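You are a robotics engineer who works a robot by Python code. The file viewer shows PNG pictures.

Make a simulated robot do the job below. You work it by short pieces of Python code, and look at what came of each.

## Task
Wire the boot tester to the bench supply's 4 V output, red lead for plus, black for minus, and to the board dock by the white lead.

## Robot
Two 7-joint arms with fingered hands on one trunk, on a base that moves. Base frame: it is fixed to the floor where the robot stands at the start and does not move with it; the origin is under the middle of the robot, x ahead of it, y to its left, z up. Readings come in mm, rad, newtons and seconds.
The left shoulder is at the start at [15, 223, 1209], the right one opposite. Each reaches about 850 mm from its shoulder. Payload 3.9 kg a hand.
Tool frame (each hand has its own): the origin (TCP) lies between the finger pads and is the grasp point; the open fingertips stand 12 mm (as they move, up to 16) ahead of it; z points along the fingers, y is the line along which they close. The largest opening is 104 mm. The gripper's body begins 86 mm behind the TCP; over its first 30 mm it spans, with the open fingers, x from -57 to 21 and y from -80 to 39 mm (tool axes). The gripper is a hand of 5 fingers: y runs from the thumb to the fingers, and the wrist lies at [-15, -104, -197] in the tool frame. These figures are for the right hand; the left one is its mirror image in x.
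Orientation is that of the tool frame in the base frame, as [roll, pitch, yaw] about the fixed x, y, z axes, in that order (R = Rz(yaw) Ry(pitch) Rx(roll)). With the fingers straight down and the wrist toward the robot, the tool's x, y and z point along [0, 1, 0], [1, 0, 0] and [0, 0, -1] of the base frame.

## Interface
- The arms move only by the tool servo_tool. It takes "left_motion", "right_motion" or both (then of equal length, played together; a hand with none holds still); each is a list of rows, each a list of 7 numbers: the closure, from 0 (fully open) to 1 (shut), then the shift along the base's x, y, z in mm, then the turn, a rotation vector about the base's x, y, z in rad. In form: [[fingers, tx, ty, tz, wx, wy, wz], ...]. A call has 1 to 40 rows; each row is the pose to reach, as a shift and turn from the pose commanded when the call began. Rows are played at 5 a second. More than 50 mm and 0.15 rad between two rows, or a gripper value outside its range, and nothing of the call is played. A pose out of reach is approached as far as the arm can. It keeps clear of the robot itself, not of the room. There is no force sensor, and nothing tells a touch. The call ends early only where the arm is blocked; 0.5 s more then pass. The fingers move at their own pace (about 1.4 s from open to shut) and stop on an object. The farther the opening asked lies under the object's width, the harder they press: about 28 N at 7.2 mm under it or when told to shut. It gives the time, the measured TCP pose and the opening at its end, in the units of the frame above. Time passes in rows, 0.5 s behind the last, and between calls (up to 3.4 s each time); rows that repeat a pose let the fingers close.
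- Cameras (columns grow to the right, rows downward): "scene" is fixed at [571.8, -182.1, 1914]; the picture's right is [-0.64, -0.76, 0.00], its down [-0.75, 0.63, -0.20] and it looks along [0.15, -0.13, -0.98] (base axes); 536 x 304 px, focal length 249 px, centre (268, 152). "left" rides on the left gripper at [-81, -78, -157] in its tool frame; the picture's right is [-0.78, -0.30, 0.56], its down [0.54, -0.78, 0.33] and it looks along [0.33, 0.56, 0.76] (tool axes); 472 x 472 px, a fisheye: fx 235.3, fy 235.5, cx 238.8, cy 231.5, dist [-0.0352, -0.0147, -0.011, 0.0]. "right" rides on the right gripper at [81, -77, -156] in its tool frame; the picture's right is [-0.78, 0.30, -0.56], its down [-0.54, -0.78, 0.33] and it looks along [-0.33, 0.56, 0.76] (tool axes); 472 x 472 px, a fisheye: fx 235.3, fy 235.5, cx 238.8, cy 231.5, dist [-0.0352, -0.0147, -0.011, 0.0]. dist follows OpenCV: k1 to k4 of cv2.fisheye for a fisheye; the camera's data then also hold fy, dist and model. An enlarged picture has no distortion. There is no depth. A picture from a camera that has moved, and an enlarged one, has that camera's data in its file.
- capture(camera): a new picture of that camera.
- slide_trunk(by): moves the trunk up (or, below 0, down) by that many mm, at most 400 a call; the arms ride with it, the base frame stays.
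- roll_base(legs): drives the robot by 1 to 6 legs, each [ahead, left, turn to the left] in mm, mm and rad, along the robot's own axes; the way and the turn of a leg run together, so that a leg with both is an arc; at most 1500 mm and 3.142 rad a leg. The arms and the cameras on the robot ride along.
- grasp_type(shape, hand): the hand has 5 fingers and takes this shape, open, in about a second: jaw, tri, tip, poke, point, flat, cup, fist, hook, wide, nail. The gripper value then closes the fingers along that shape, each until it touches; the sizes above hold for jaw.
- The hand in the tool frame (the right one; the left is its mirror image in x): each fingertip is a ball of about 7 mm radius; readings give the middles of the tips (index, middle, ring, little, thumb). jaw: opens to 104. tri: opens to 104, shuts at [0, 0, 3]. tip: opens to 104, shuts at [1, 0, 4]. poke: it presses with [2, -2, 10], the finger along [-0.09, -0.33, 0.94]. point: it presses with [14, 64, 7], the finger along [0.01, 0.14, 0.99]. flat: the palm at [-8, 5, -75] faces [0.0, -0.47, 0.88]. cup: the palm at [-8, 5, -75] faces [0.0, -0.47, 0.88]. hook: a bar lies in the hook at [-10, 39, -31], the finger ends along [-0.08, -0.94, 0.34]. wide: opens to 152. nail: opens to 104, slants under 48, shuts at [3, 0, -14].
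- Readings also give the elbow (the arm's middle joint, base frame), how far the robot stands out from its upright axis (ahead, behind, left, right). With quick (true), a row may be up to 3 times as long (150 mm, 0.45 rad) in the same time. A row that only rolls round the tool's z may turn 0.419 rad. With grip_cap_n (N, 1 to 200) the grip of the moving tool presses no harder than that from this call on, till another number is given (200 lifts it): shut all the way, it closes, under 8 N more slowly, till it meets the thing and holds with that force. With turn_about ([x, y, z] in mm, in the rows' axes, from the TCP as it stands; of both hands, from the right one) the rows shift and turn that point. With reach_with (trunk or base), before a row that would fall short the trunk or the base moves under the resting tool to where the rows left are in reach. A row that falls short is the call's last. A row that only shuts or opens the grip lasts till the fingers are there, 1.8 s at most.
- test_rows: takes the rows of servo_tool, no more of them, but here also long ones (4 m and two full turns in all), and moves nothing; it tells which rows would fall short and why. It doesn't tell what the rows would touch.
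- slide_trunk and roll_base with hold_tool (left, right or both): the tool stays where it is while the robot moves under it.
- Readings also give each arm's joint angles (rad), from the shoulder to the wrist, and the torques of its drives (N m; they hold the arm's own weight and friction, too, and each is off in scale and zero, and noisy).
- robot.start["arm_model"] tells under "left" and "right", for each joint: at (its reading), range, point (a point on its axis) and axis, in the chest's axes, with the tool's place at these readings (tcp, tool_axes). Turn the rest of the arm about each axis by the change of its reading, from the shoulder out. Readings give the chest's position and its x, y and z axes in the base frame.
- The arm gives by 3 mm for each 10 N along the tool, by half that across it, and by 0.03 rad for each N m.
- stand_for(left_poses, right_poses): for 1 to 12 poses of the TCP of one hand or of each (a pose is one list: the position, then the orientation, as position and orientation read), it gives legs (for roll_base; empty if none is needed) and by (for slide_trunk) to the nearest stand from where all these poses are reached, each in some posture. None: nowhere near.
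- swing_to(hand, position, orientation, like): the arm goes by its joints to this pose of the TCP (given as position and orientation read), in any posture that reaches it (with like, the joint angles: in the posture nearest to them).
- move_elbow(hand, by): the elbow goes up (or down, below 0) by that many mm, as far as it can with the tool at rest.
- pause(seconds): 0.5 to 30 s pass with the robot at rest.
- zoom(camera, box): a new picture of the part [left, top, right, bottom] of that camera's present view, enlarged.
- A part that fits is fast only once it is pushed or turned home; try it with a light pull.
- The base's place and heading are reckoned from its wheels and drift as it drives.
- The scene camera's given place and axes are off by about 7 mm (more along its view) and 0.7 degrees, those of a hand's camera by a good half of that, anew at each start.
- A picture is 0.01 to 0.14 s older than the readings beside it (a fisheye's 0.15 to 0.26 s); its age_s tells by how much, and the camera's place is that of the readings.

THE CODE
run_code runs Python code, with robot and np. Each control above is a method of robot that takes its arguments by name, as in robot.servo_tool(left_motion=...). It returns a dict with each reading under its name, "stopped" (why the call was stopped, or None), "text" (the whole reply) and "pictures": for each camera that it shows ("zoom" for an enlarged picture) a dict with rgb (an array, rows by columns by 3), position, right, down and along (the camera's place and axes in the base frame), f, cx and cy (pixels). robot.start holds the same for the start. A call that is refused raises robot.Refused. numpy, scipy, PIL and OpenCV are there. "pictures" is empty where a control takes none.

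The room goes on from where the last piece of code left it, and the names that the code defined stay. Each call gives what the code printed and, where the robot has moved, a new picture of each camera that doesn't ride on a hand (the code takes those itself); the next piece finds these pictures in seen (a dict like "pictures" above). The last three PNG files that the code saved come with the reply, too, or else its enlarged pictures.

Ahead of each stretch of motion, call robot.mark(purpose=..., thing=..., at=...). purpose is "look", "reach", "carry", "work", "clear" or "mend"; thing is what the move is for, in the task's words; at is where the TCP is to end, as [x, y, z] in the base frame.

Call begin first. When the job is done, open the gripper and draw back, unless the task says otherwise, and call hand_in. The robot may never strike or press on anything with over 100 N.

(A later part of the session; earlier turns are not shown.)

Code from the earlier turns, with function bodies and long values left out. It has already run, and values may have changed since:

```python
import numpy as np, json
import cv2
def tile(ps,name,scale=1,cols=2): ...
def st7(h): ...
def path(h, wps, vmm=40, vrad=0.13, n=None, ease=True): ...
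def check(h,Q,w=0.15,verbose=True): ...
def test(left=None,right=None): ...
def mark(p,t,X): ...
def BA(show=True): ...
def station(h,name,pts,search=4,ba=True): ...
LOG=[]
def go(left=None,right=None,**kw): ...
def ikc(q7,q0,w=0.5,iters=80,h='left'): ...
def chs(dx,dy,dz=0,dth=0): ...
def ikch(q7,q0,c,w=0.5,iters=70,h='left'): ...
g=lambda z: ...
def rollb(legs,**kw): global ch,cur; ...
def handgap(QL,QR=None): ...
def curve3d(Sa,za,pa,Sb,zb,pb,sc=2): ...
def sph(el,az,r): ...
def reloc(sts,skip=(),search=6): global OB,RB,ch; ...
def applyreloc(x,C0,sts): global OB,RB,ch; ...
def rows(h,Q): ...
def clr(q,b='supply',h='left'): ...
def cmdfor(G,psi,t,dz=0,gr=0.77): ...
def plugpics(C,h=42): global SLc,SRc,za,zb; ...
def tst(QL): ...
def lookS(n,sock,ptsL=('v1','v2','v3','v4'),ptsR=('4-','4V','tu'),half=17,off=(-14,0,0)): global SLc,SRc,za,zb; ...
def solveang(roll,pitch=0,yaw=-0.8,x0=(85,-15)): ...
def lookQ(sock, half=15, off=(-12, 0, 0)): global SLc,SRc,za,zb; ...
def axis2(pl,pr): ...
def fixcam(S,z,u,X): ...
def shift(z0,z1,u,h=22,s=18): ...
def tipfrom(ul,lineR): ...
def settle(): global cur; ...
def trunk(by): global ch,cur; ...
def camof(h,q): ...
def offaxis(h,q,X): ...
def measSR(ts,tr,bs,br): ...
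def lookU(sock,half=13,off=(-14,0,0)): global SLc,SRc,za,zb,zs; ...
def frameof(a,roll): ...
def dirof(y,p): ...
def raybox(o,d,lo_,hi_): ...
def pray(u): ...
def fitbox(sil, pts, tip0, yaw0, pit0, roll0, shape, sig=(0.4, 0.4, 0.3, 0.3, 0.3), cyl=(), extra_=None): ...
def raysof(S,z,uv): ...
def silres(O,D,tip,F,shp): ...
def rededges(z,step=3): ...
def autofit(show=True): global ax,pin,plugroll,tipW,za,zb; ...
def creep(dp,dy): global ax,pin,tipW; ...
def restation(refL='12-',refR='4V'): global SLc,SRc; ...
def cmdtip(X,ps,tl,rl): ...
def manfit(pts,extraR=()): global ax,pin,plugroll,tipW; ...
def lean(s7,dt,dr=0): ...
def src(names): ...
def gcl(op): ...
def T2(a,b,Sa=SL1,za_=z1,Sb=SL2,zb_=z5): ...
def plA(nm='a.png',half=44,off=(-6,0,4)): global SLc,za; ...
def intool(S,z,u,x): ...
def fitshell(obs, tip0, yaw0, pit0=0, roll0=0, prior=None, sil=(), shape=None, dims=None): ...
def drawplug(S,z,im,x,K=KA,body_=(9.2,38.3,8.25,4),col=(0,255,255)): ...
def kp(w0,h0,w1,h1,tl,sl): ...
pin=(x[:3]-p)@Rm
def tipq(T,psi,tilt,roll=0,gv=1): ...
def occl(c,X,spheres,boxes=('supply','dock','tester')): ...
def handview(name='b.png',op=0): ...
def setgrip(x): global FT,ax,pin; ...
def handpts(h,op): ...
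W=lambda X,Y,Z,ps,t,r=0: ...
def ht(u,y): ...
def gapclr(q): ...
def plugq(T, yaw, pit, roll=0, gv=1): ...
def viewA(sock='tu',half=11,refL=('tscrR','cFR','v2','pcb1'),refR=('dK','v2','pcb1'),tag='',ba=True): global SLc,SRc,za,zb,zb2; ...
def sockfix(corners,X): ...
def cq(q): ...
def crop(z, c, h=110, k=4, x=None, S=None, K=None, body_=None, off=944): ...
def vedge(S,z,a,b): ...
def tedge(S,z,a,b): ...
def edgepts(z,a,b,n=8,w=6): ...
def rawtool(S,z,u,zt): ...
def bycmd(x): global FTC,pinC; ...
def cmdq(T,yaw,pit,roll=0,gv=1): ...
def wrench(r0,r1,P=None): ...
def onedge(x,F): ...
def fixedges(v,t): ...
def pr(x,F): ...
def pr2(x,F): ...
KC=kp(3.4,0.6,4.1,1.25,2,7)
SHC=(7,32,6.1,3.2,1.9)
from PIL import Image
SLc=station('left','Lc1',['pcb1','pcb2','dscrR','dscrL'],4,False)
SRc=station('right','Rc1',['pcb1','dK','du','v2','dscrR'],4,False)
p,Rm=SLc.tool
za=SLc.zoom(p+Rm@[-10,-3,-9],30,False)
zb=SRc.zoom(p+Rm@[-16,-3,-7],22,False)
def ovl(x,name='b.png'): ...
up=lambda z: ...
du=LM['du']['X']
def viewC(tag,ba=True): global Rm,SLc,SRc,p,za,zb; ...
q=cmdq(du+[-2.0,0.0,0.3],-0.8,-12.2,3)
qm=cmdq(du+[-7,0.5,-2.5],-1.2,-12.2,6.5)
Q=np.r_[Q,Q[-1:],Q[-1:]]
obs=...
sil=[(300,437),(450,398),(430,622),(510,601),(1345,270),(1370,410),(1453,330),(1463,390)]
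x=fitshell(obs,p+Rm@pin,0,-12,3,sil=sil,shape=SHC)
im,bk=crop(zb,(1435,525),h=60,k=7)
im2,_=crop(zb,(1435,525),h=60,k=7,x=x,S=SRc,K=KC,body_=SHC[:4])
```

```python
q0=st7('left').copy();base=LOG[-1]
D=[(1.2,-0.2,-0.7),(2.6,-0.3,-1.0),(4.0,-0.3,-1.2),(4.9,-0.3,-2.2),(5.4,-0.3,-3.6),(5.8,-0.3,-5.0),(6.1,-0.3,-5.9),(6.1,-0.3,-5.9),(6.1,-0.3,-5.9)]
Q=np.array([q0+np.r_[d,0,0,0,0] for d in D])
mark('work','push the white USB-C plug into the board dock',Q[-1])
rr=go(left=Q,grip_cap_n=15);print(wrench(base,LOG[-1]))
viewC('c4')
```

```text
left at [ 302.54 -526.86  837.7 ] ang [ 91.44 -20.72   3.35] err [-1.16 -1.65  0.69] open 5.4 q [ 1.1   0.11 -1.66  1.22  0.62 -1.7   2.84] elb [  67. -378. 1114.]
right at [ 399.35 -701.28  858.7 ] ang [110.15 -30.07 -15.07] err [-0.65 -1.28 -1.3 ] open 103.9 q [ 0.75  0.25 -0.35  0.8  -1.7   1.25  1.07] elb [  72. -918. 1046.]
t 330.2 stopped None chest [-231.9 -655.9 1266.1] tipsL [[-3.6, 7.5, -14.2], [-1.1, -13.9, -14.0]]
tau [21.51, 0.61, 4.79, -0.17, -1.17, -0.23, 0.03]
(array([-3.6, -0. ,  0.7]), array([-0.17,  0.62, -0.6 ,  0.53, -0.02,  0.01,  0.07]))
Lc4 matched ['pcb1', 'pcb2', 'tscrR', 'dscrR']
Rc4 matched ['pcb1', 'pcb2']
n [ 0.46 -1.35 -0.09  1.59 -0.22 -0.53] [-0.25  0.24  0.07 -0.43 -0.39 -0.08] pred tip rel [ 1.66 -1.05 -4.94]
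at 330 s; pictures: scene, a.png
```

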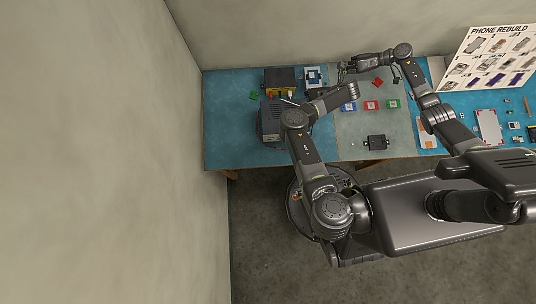

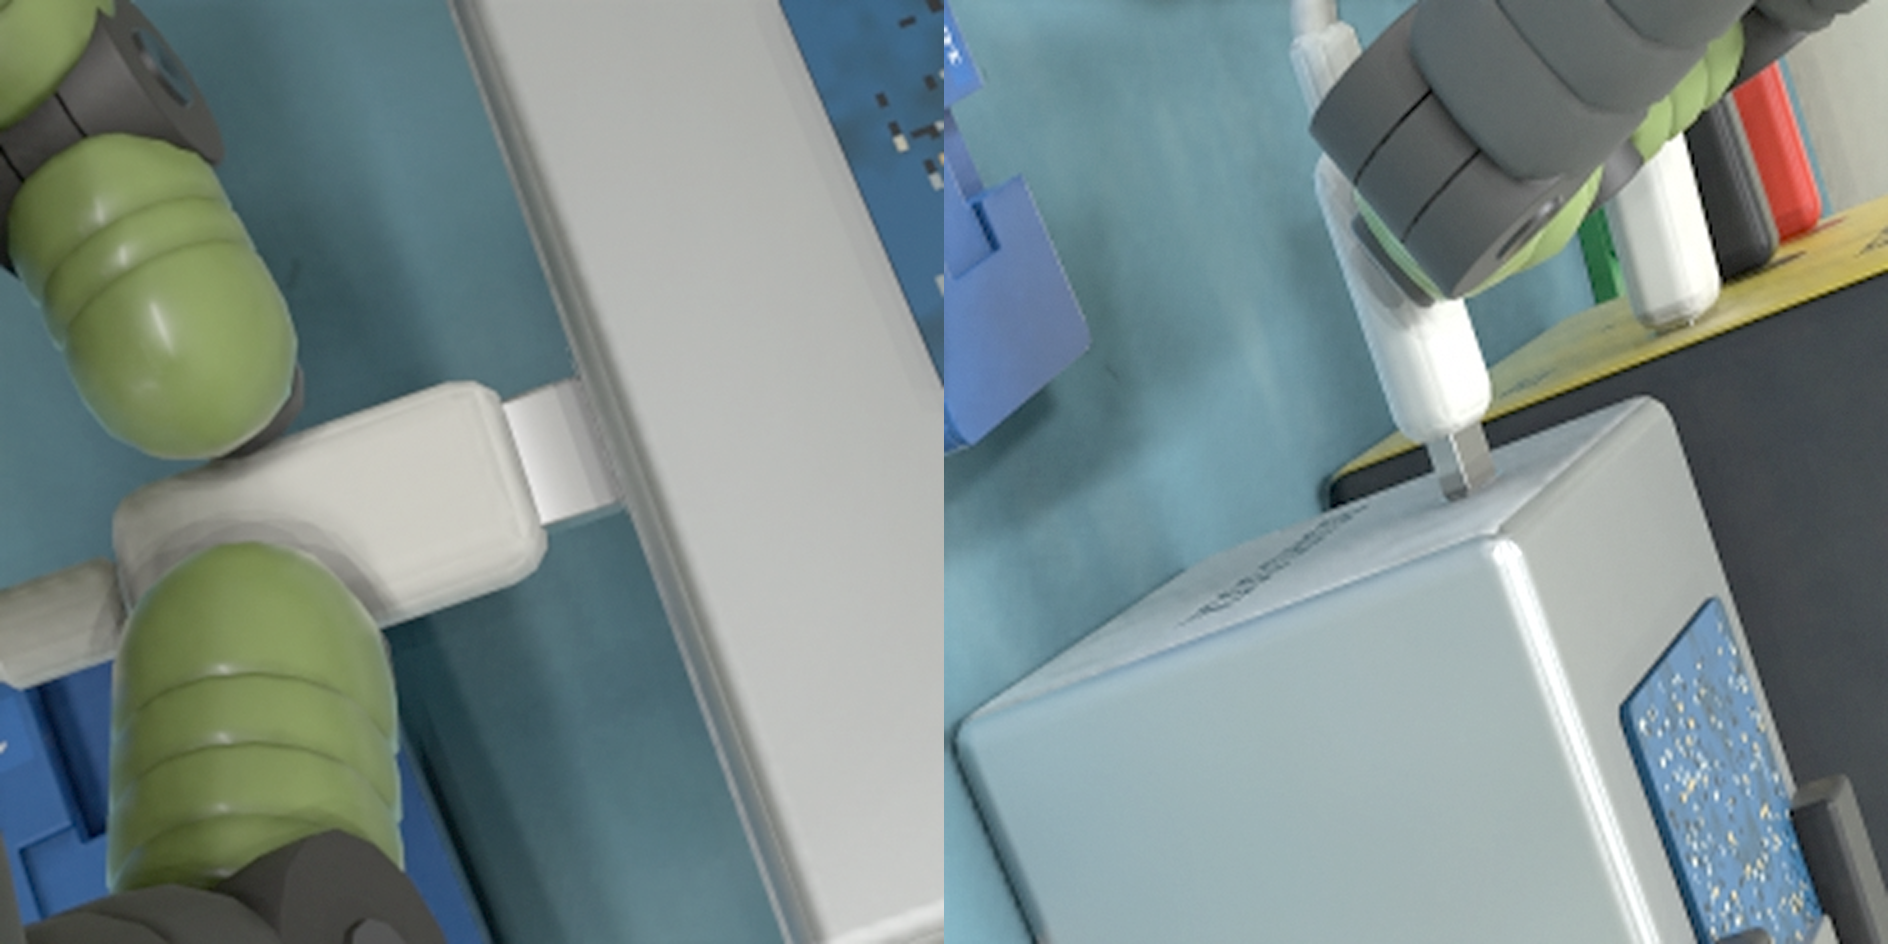

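```python
obs=[((503,403),KC['baseI']),((544,521),KC['baseT']),((1466,489),KC['tapT']),((1443,494),KC['tapTb']),((1494,470),KC['tapI']),((1449,437),KC['baseT'])]
sil=[(290,434),(420,388),(410,622),(500,588),(1335,240),(1390,398),(1472,320),(1487,370)]
x=fitshell(obs,du+[1.5,0,0],0,-3,3,sil=sil,shape=SHC);setgrip(x);print(x[:3]-du)
im,bk=crop(zb,(1462,465),h=60,k=7)
im2,_=crop(zb,(1462,465),h=60,k=7,x=x,S=SRc,K=KC,body_=SHC[:4])
for a in(-1,1):
    for b in(-1,1):
        u=SRc.px(zb,np.array([du+[-0.46,a*4.65,b*1.75-0.35]]))[0]*2+[944,0];v=(u-[1462-60,465-60])*7;cv2.circle(im2,(int(v[0]),int(v[1])),4,(255,0,255),1)
tile([im,im2],'c.png',1);ovl(x)
```

```text
tip [ 325.45 -528.51  841.03] +- [0.1  0.25 0.15] ypr [-0.8 -2.7  6.1] +- [1.1 0.7 1.2] cost 9.5
pin [-22.51  -2.42   5.11] pinch pt [ 2.23 -1.46 -5.66] gamma -23.5 yaw off -2.0 roll off -7.9
[ 1.27 -0.85 -0.75]
at 330 s; pictures: c.png, b.png
```

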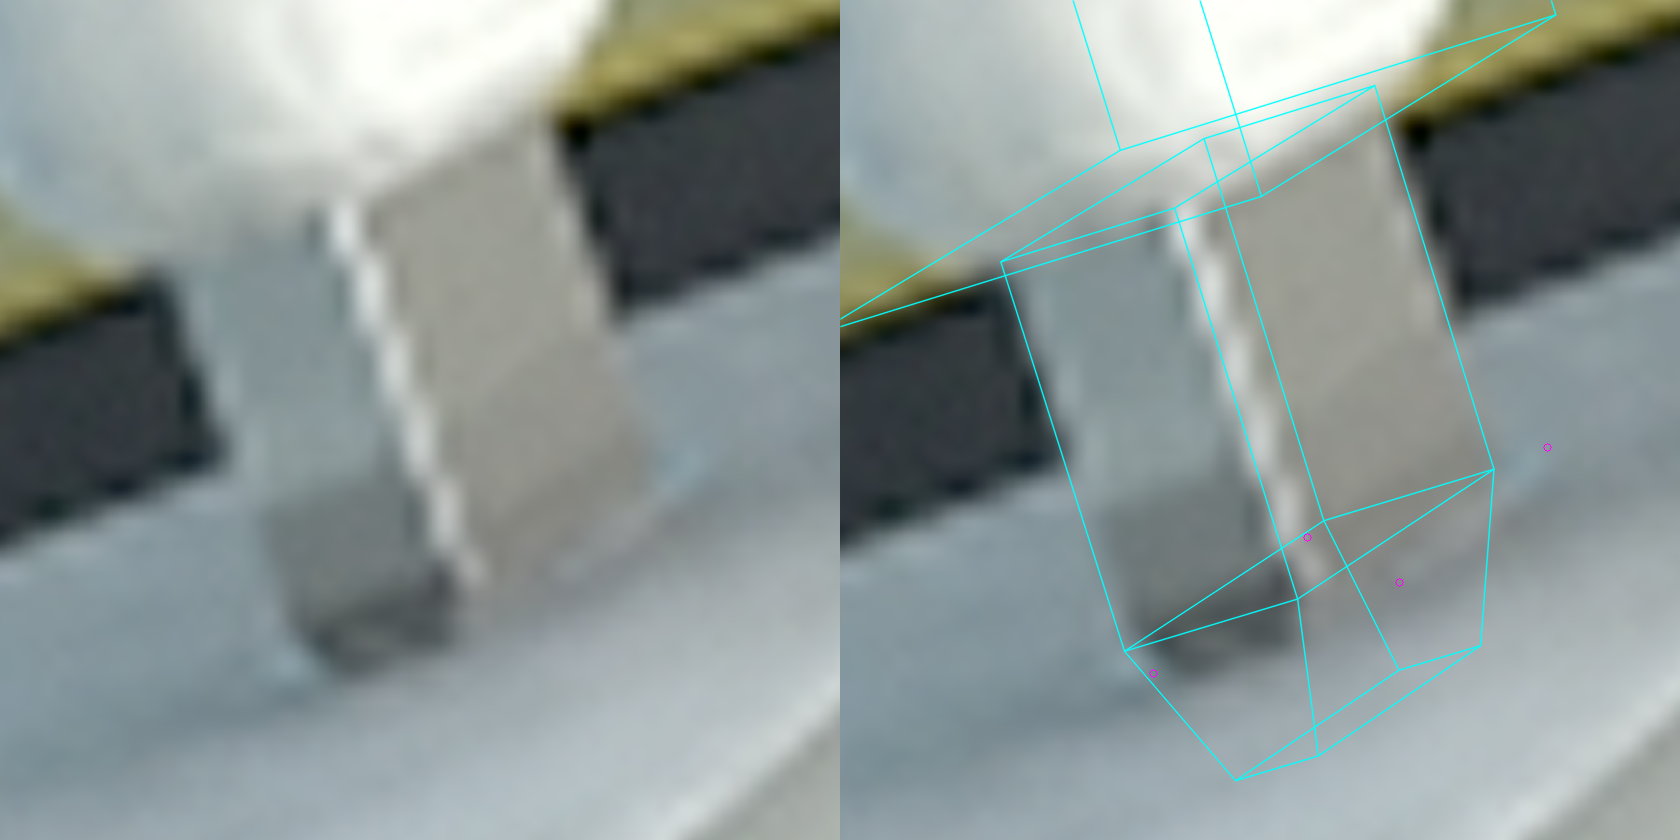

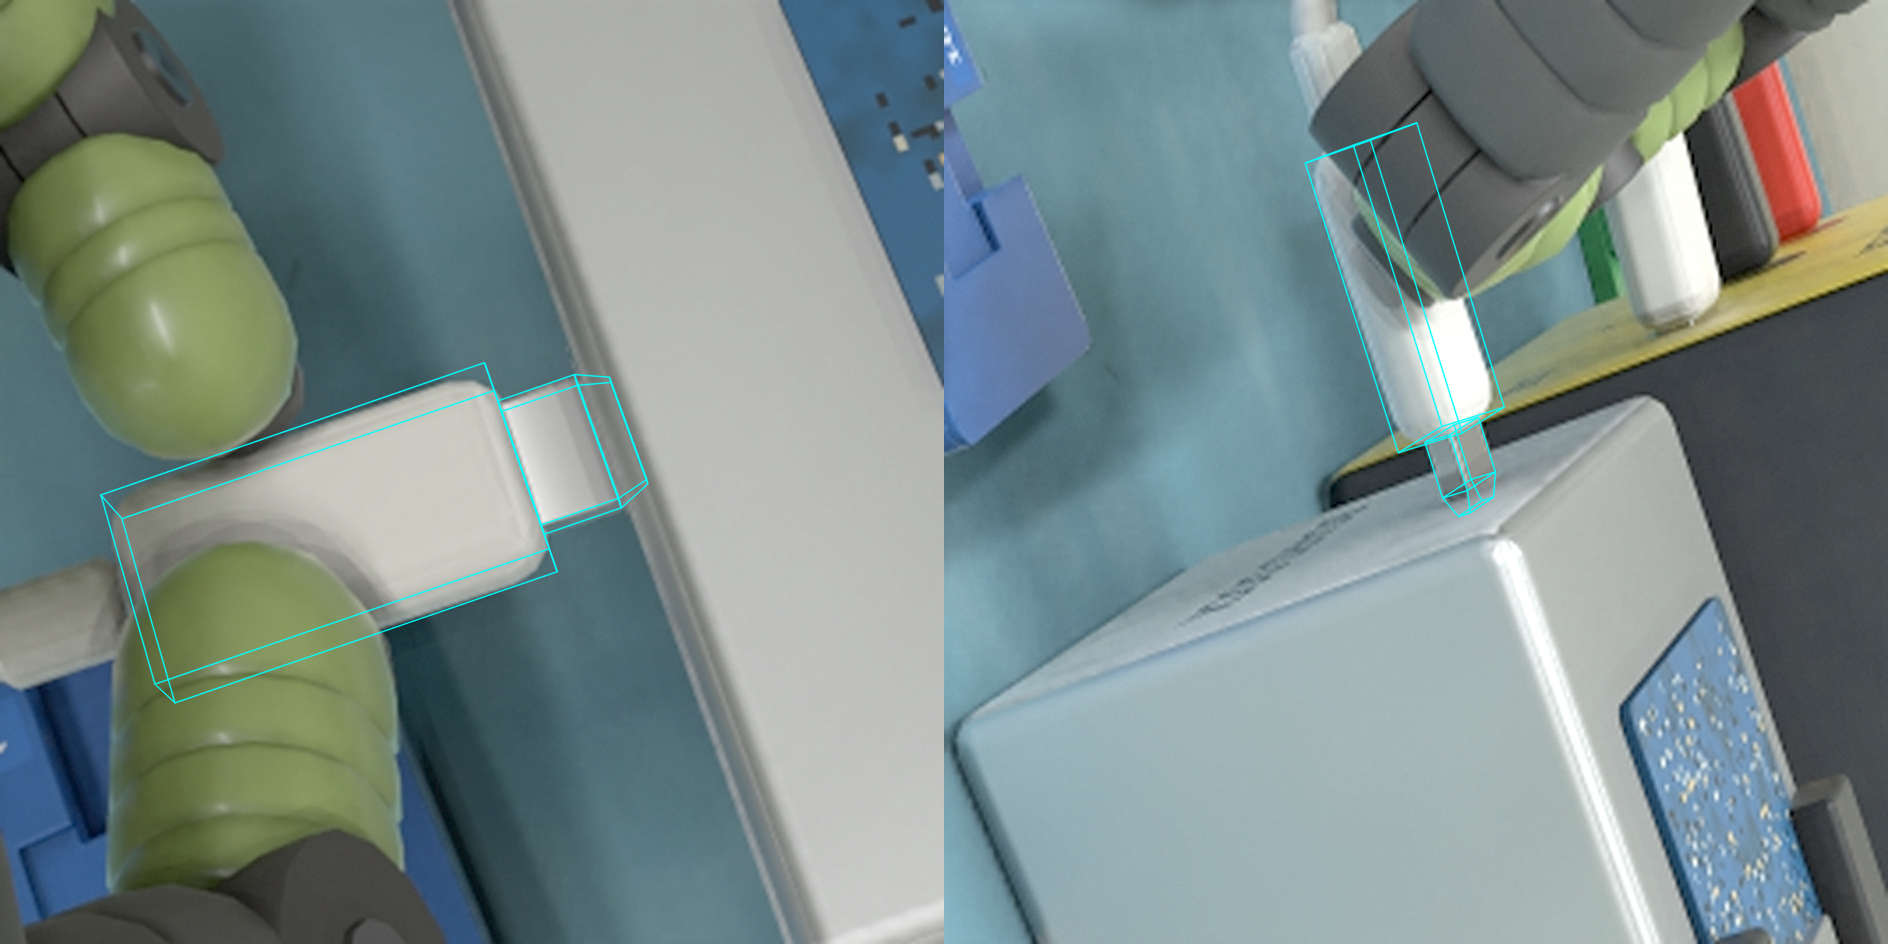

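```python
bycmd(x)
T=x[:3].copy()
Q=np.array([cmdq(T+[0,0.3,0.15],-0.8,-2.3,4.3),cmdq(T+[0.2,0.6,0.3],-0.8,-1.8,2.4),cmdq(T+[0.9,0.7,0.35],-0.8,-1.3,1.2),cmdq(T+[1.9,0.7,0.35],-0.8,-1.0,1.0)]+[cmdq(T+[3,0.7,0.35],-0.8,-1,1.0)]*3)
print(Q[-1].round(1),clr(Q[-1]),clr(Q[-1],'dock'));check('left',Q)
mark('work','push the white USB-C plug into the board dock',Q[-1])
rr=go(left=Q,grip_cap_n=15);print(wrench(base,LOG[-1]))
def viewC(tag,ba=True):
    global SLc,SRc,za,zb,p,Rm
    SLc=station('left','L'+tag,['pcb1','pcb2','dscrR','dscrL'],4,False);SRc=station('right','R'+tag,['pcb1','pcb2','dK','dscrR'],4,False)
    if ba:BA(False)
    p,Rm=SLc.tool;print('n',SLc.n*[1,1,1,1e3,1e3,1e3],SRc.n*[1,1,1,1e3,1e3,1e3],'pred tip rel',p+Rm@pin-du)
    za=SLc.zoom(p+Rm@[-16,-3,-5],34,False);zb=SRc.zoom(du-[8,0,0],14,False)
    tile([up(za),up(zb)],'a.png',1)
viewC('c5')
```

```text
[ 306.8 -525.   836.5   91.5  -22.1    8.3    1. ]  15 rPIP    12 tIP   
left 7 rows ikerr 0.0 q [ 0.64  0.01 -0.89  1.26 -0.12 -1.77  2.37] elbow [ -15. -415. 1011.] {'table': (42, 'itip', 3), 'supply': (15, 'rPIP', 2), 'tester': (46, 'iPIP', 6), 'dock': (12, 'tIP', 4), 'blue': (34, 'itip', 3)}
left at [ 307.76 -523.49  837.6 ] ang [ 91.64 -22.01   8.22] err [0.94 1.46 1.11] open 0.0 q [ 1.1   0.16 -1.65  1.26  0.64 -1.64  2.87] elb [  63. -360. 1116.]
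right at [ 399.67 -701.54  858.4 ] ang [110.15 -30.07 -15.07] err [-0.33 -1.54 -1.6 ] open 103.9 q [ 0.75  0.25 -0.35  0.8  -1.69  1.25  1.07] elb [  72. -918. 1046.]
t 332.1 stopped None chest [-231.5 -655.6 1267.9] tipsL [[-4.0, 4.5, -12.1], [-1.0, -7.2, -14.2]]
tau [20.07, 0.47, 4.33, 0.3, -0.47, -0.63, -0.07]
(array([ 0.5, -0.1,  0.7]), array([ 0.07,  0.71, -0.49,  0.45, -0.01,  0.01,  0.06]))
Lc5 matched ['pcb1', 'pcb2', 'dscrR']
Rc5 matched ['pcb1', 'pcb2']
n [ 0.32 -0.02  0.11  0.14  0.15 -0.31] [-0.24  0.34  0.1  -0.6  -0.39 -0.07] pred tip rel [ 6.41  2.95 -0.16]
at 332 s; pictures: scene, a.png
```

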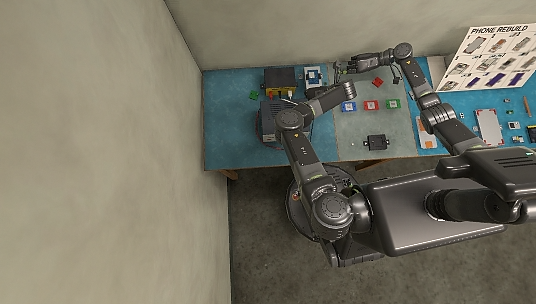

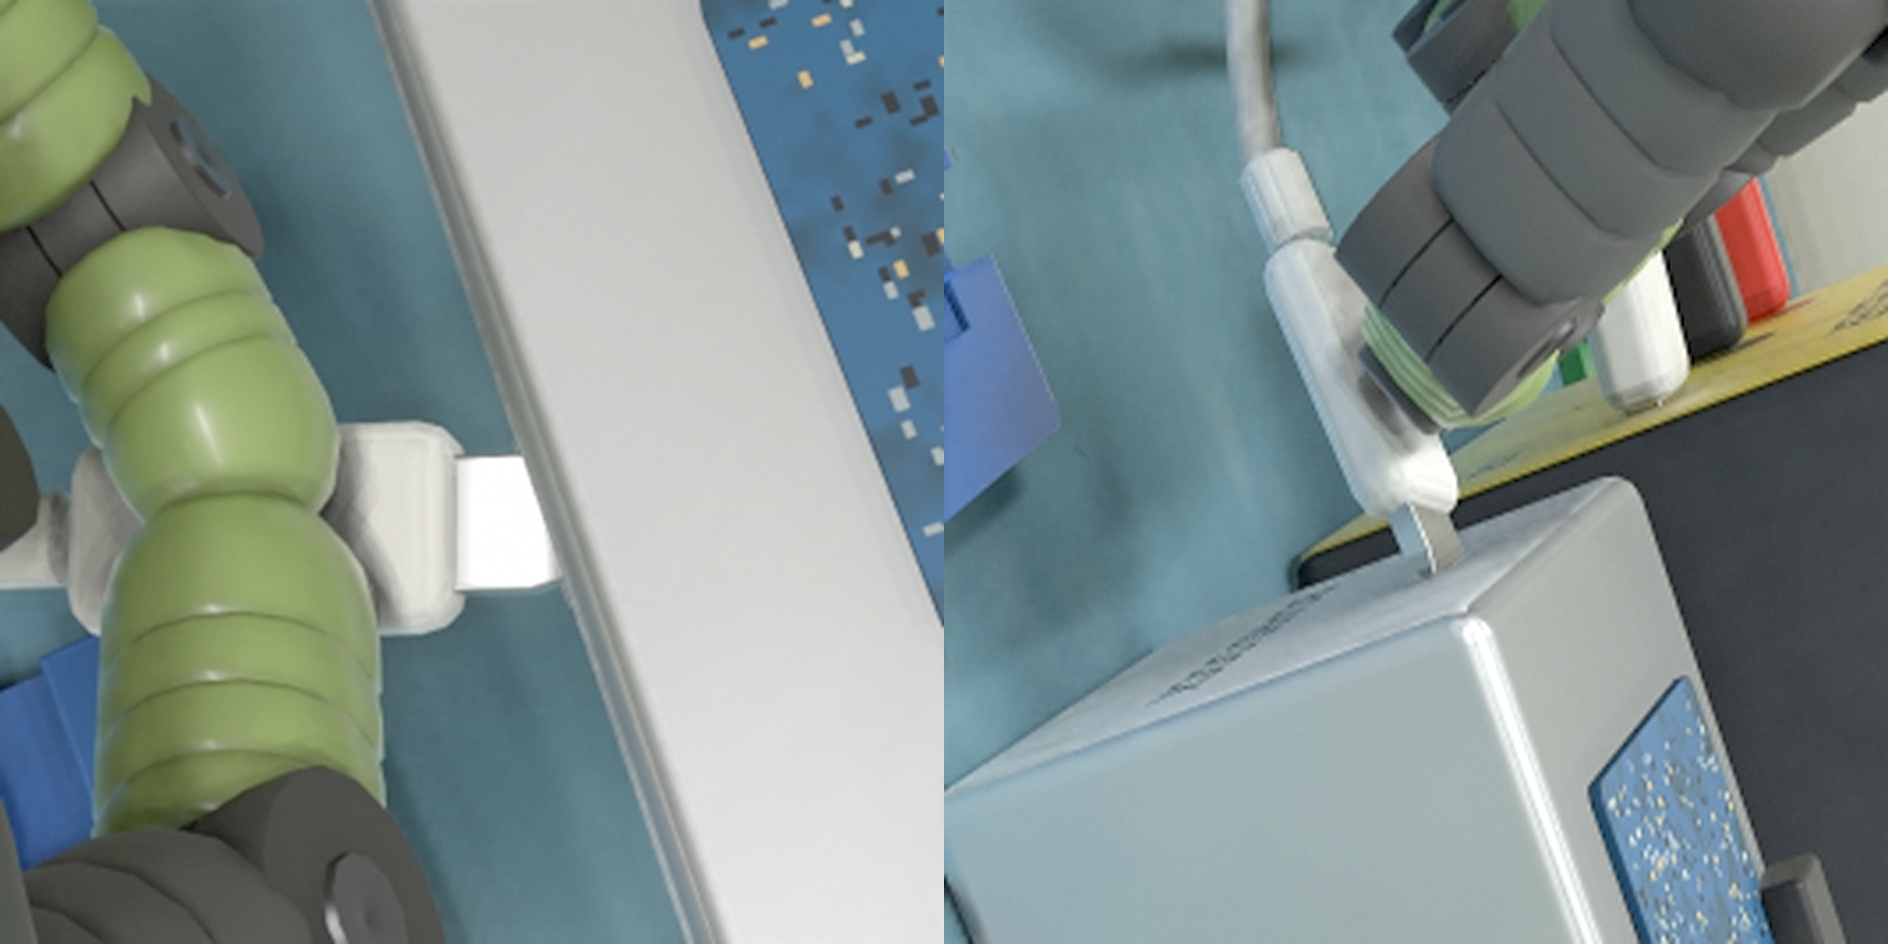

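```python
obs=[((456,458),KC['baseI']),((457,588),KC['baseT']),((533,587),KC['tapT']),((1406,504),KC['baseT']),((1432,560),KC['tapT']),((1463,550),KC['tapI']),((1390,513),KC['baseTb'])]
sil=[(350,424),(410,422),(400,634),(1272,300),(1350,478),(1447,450),(1455,480),(70,560),(74,480)]
x=fitshell(obs,du+[1,-1,0],-20,3,5,sil=sil,shape=SHC);print(x[:3]-du);ovl(x)
l=robot.capture(camera='left')['pictures']['left'];r=robot.zoom(camera='right',box=[190,50,310,170])['pictures']['zoom']
tile([up(l),up(r)],'a.png',1)
z=robot.zoom(camera='scene',box=[257,72,347,132])['pictures']['zoom'];Image.fromarray(g(z)).resize((1200,800),Image.LANCZOS).save('c.png')
```

```text
tip [ 325.41 -528.29  841.11] +- [0.09 0.16 0.14] ypr [-18.8   7.6   6.4] +- [0.9 0.5 1.3] cost 19.5
[ 1.23 -0.63 -0.67]
at 332 s; pictures: b.png, a.png, c.png
```

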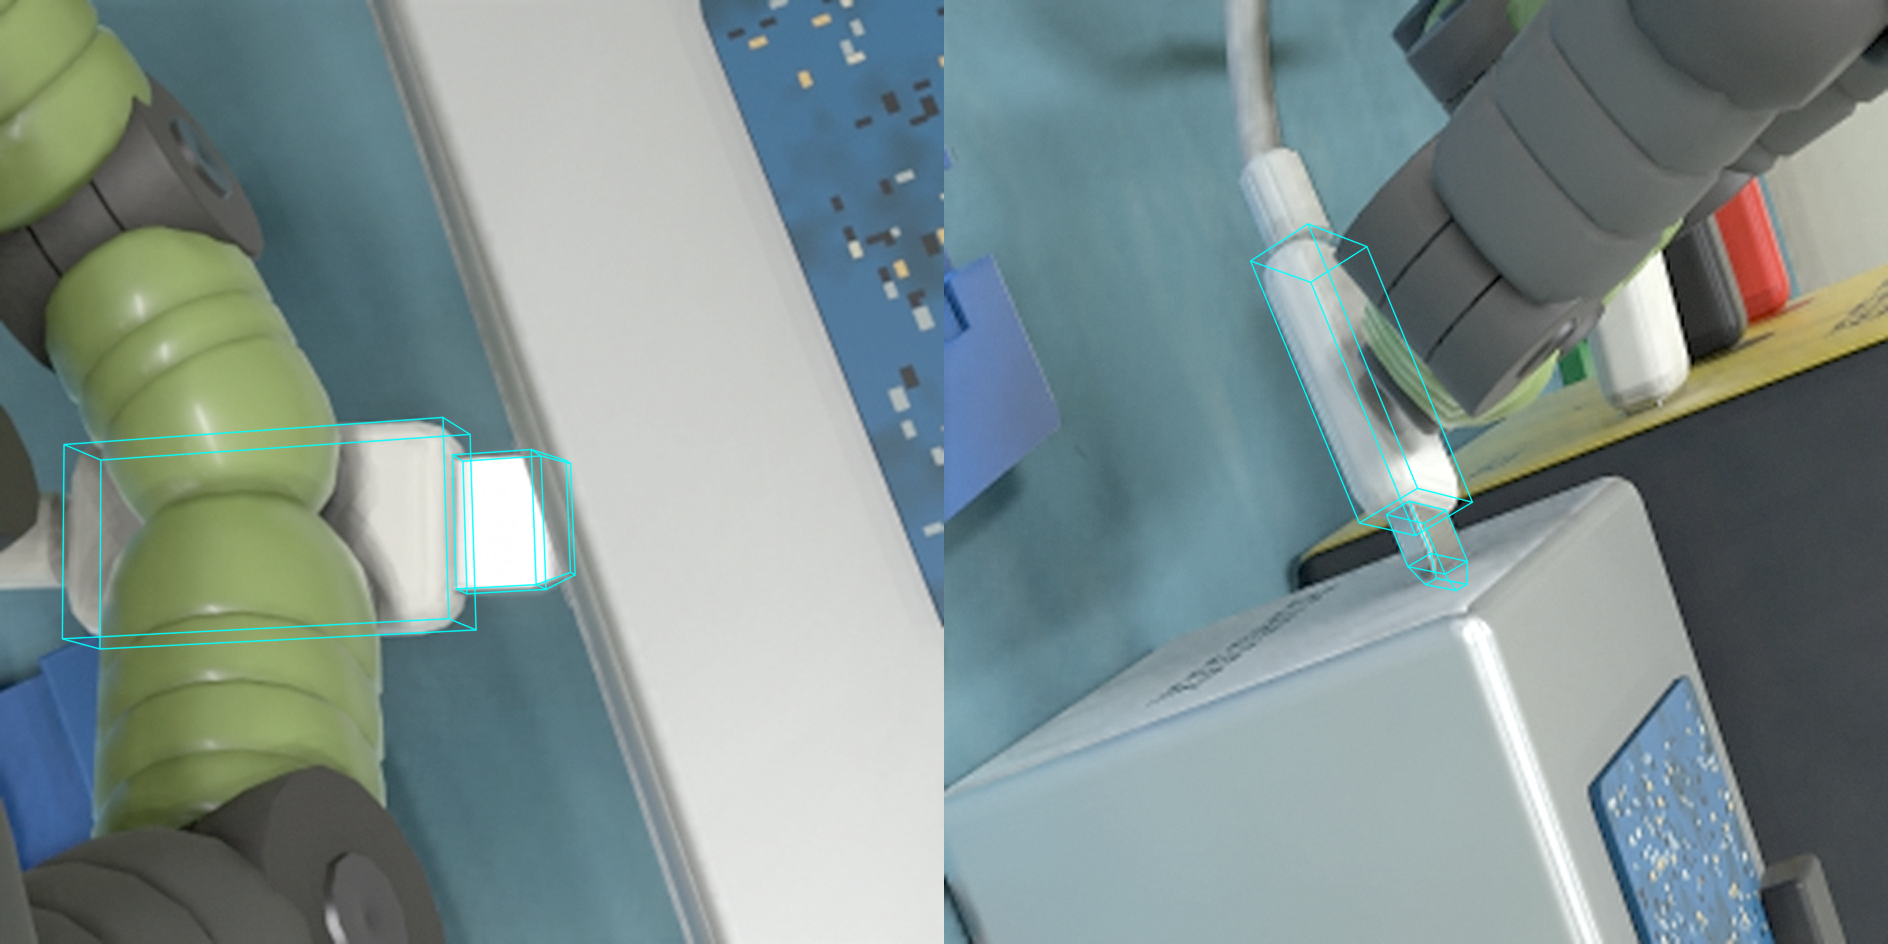

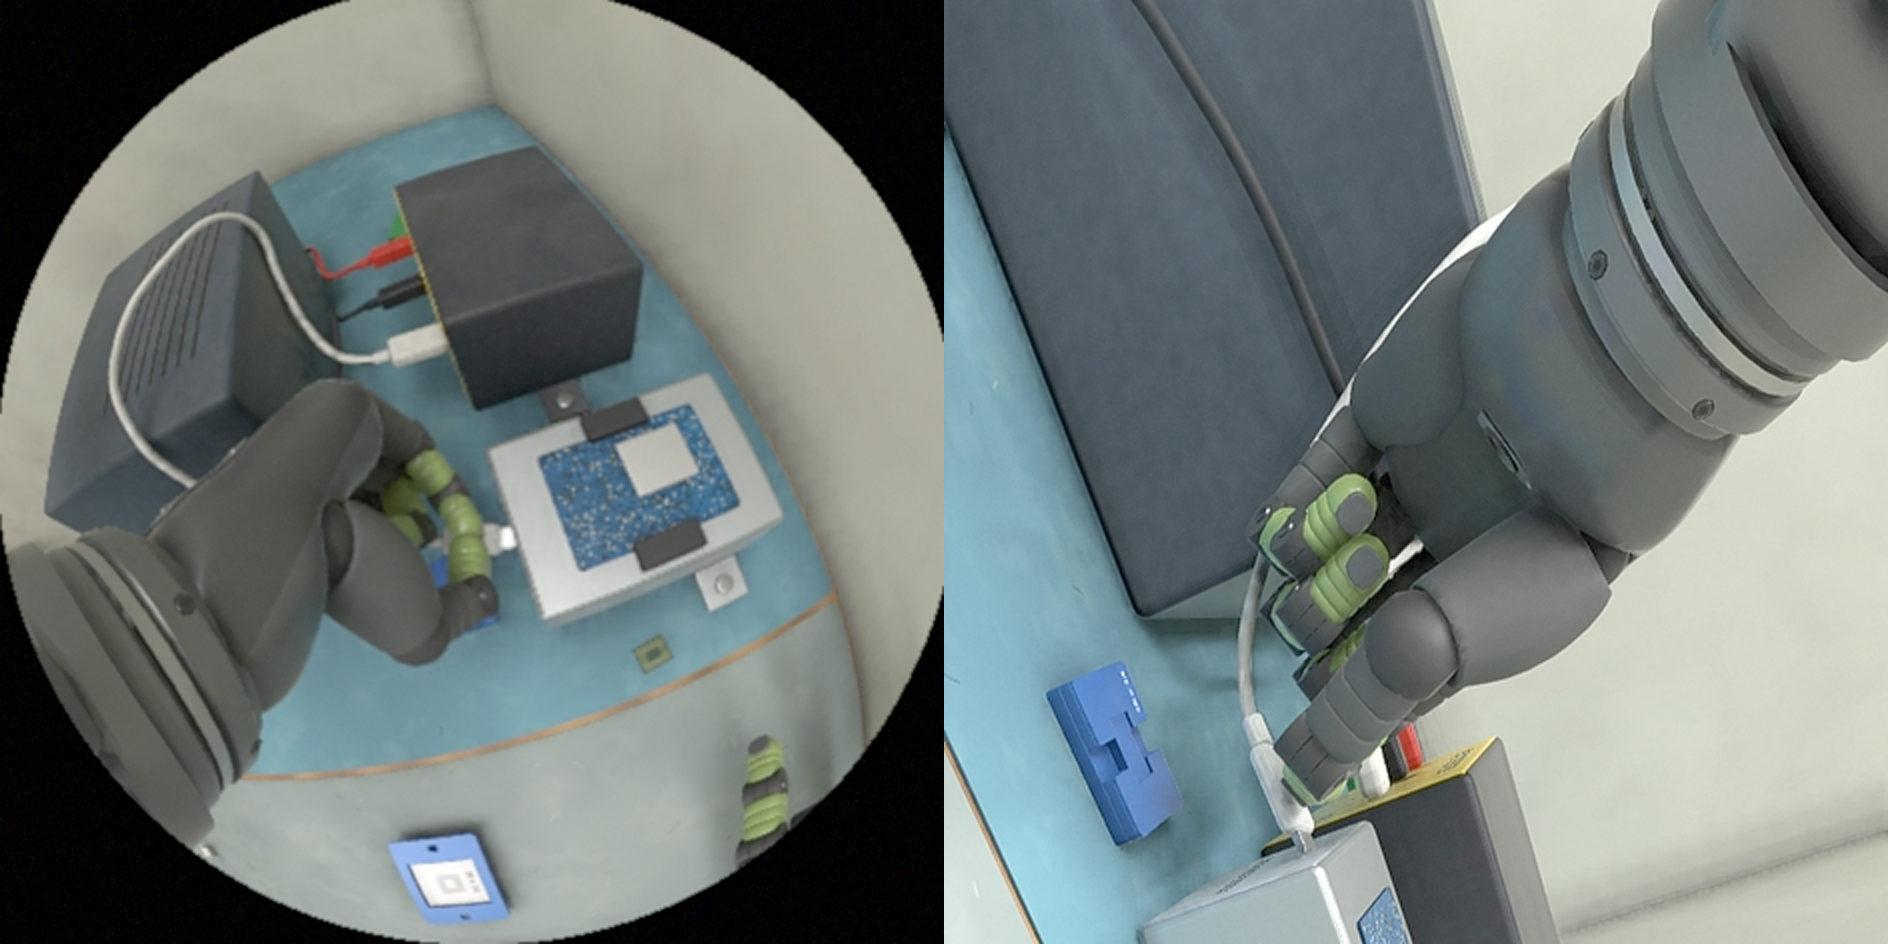

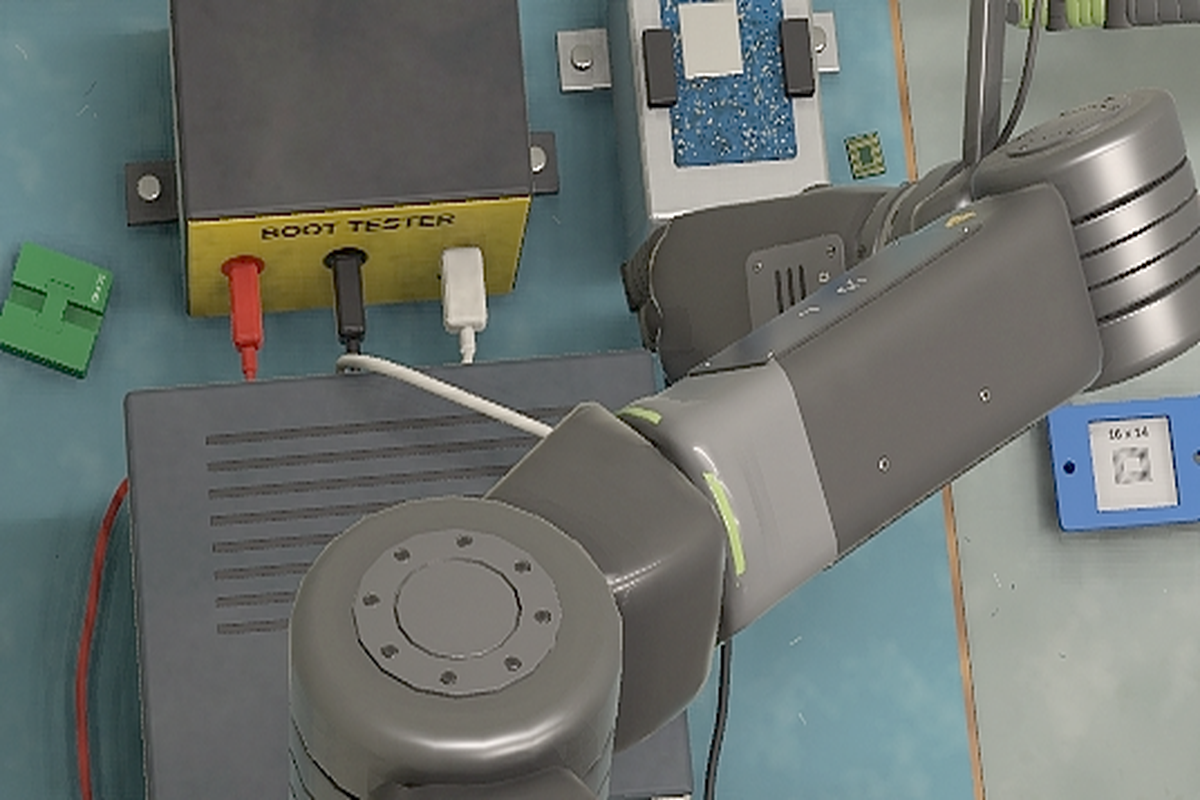

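```python
q0=st7('left').copy()
D=[(0.4,-0.1,1.2),(1.0,-0.3,3.2),(1.7,-0.5,5.4),(2.4,-0.7,7.4),(2.7,-0.8,8.4),(2.7,-0.8,8.4),(2.7,-0.8,8.4)]
Q=np.array([q0+np.r_[d,0,0,0,0] for d in D]);print(clr(Q[-1],'dock'),clr(Q[-1]))
mark('mend','white USB-C plug',Q[-1])
rr=go(left=Q,grip_cap_n=15)
viewC('c6')
```

```text
11 tIP     18 rPIP  
left at [ 309.71 -524.78  845.1 ] ang [ 91.64 -22.01   8.22] err [0.2  0.97 0.21] open 0.0 q [ 1.11  0.16 -1.64  1.27  0.65 -1.65  2.86] elb [  64. -365. 1123.]
right at [ 399.55 -701.38  858.4 ] ang [110.15 -30.07 -15.07] err [-0.45 -1.38 -1.6 ] open 103.9 q [ 0.75  0.25 -0.35  0.8  -1.7   1.25  1.07] elb [  70. -916. 1047.]
t 334.1 stopped None chest [-231.42 -655.54 1267.9 ] tipsL [[-4.0, 4.5, -12.1], [0.0, -6.0, -15.2]]
tau [20.12, -0.41, 5.0, -0.05, -0.59, -0.61, -0.12]
Lc6 matched ['pcb1', 'pcb2', 'dscrR']
Rc6 matched ['pcb1', 'pcb2']
n [ 0.69 -0.56  0.02  0.51  0.63 -0.14] [-0.2   0.28  0.08 -0.48 -0.32 -0.07] pred tip rel [8.36 1.66 7.34]
at 336 s; pictures: scene, a.png
```

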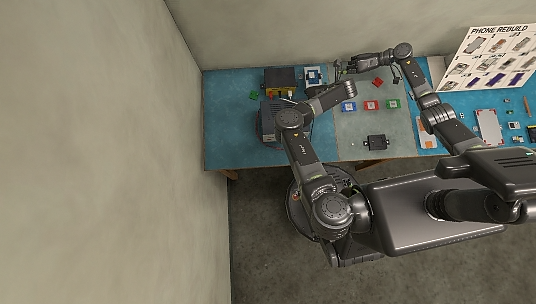

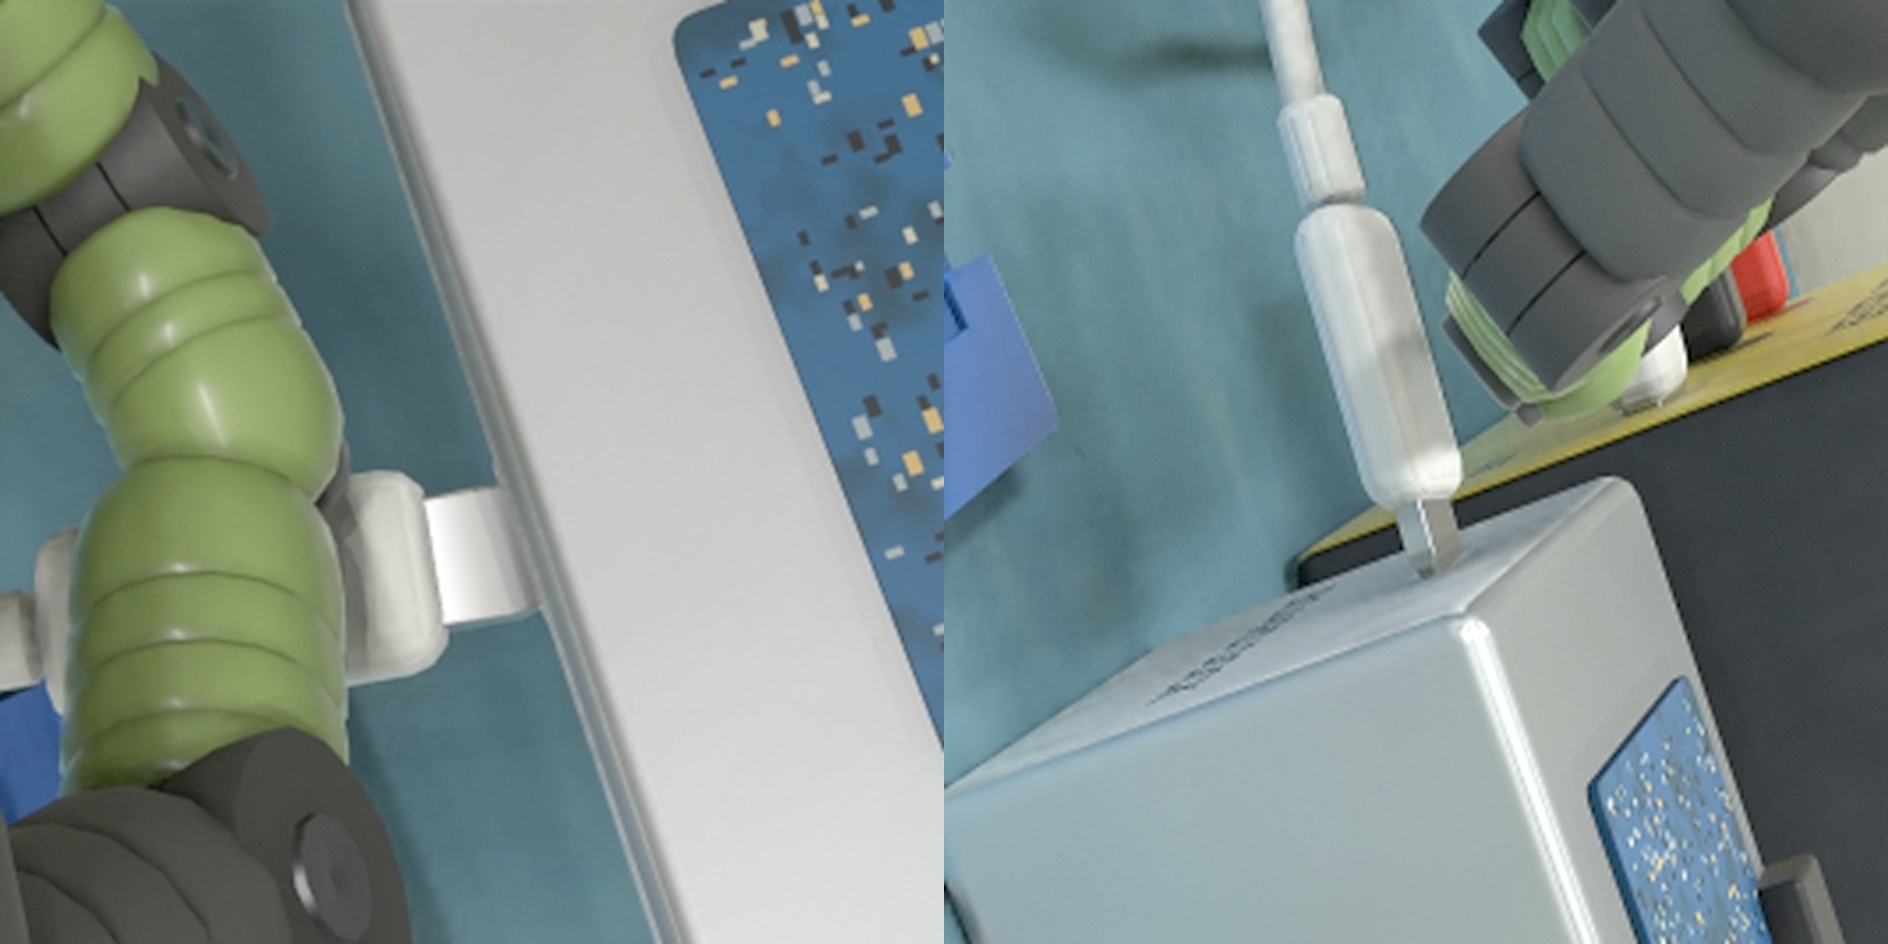

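```python
obs=[((426,499),KC['baseI']),((443,622),KC['baseT']),((517,612),KC['tapT']),((1415,500),KC['baseT']),((1434,560),KC['tapT']),((1462,550),KC['tapI']),((1396,511),KC['baseTb'])]
sil=[(360,474),(385,471),(360,682),(400,676),(1300,270),(1330,375),(1360,468),(1400,245),(1430,352),(1458,450),(36,570),(48,670),(1340,205)]
x=fitshell(obs,du+[1,-1,0],-9,-2,3,sil=sil,shape=SHC);print(x[:3]-du);ovl(x)
l=robot.capture(camera='left')['pictures']['left'];r=robot.zoom(camera='right',box=[200,75,290,165])['pictures']['zoom']
tile([up(l),up(r)],'a.png',1)
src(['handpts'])
```

```text
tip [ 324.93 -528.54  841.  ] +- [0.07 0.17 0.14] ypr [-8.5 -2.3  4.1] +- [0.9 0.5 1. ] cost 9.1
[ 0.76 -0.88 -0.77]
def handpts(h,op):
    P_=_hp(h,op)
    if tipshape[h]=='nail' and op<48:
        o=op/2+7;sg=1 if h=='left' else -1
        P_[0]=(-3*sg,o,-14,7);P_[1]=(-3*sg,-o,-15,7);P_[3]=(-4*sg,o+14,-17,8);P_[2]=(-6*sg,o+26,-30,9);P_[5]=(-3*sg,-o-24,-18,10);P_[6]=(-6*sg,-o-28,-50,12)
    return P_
at 338 s; pictures: b.png, a.png
```

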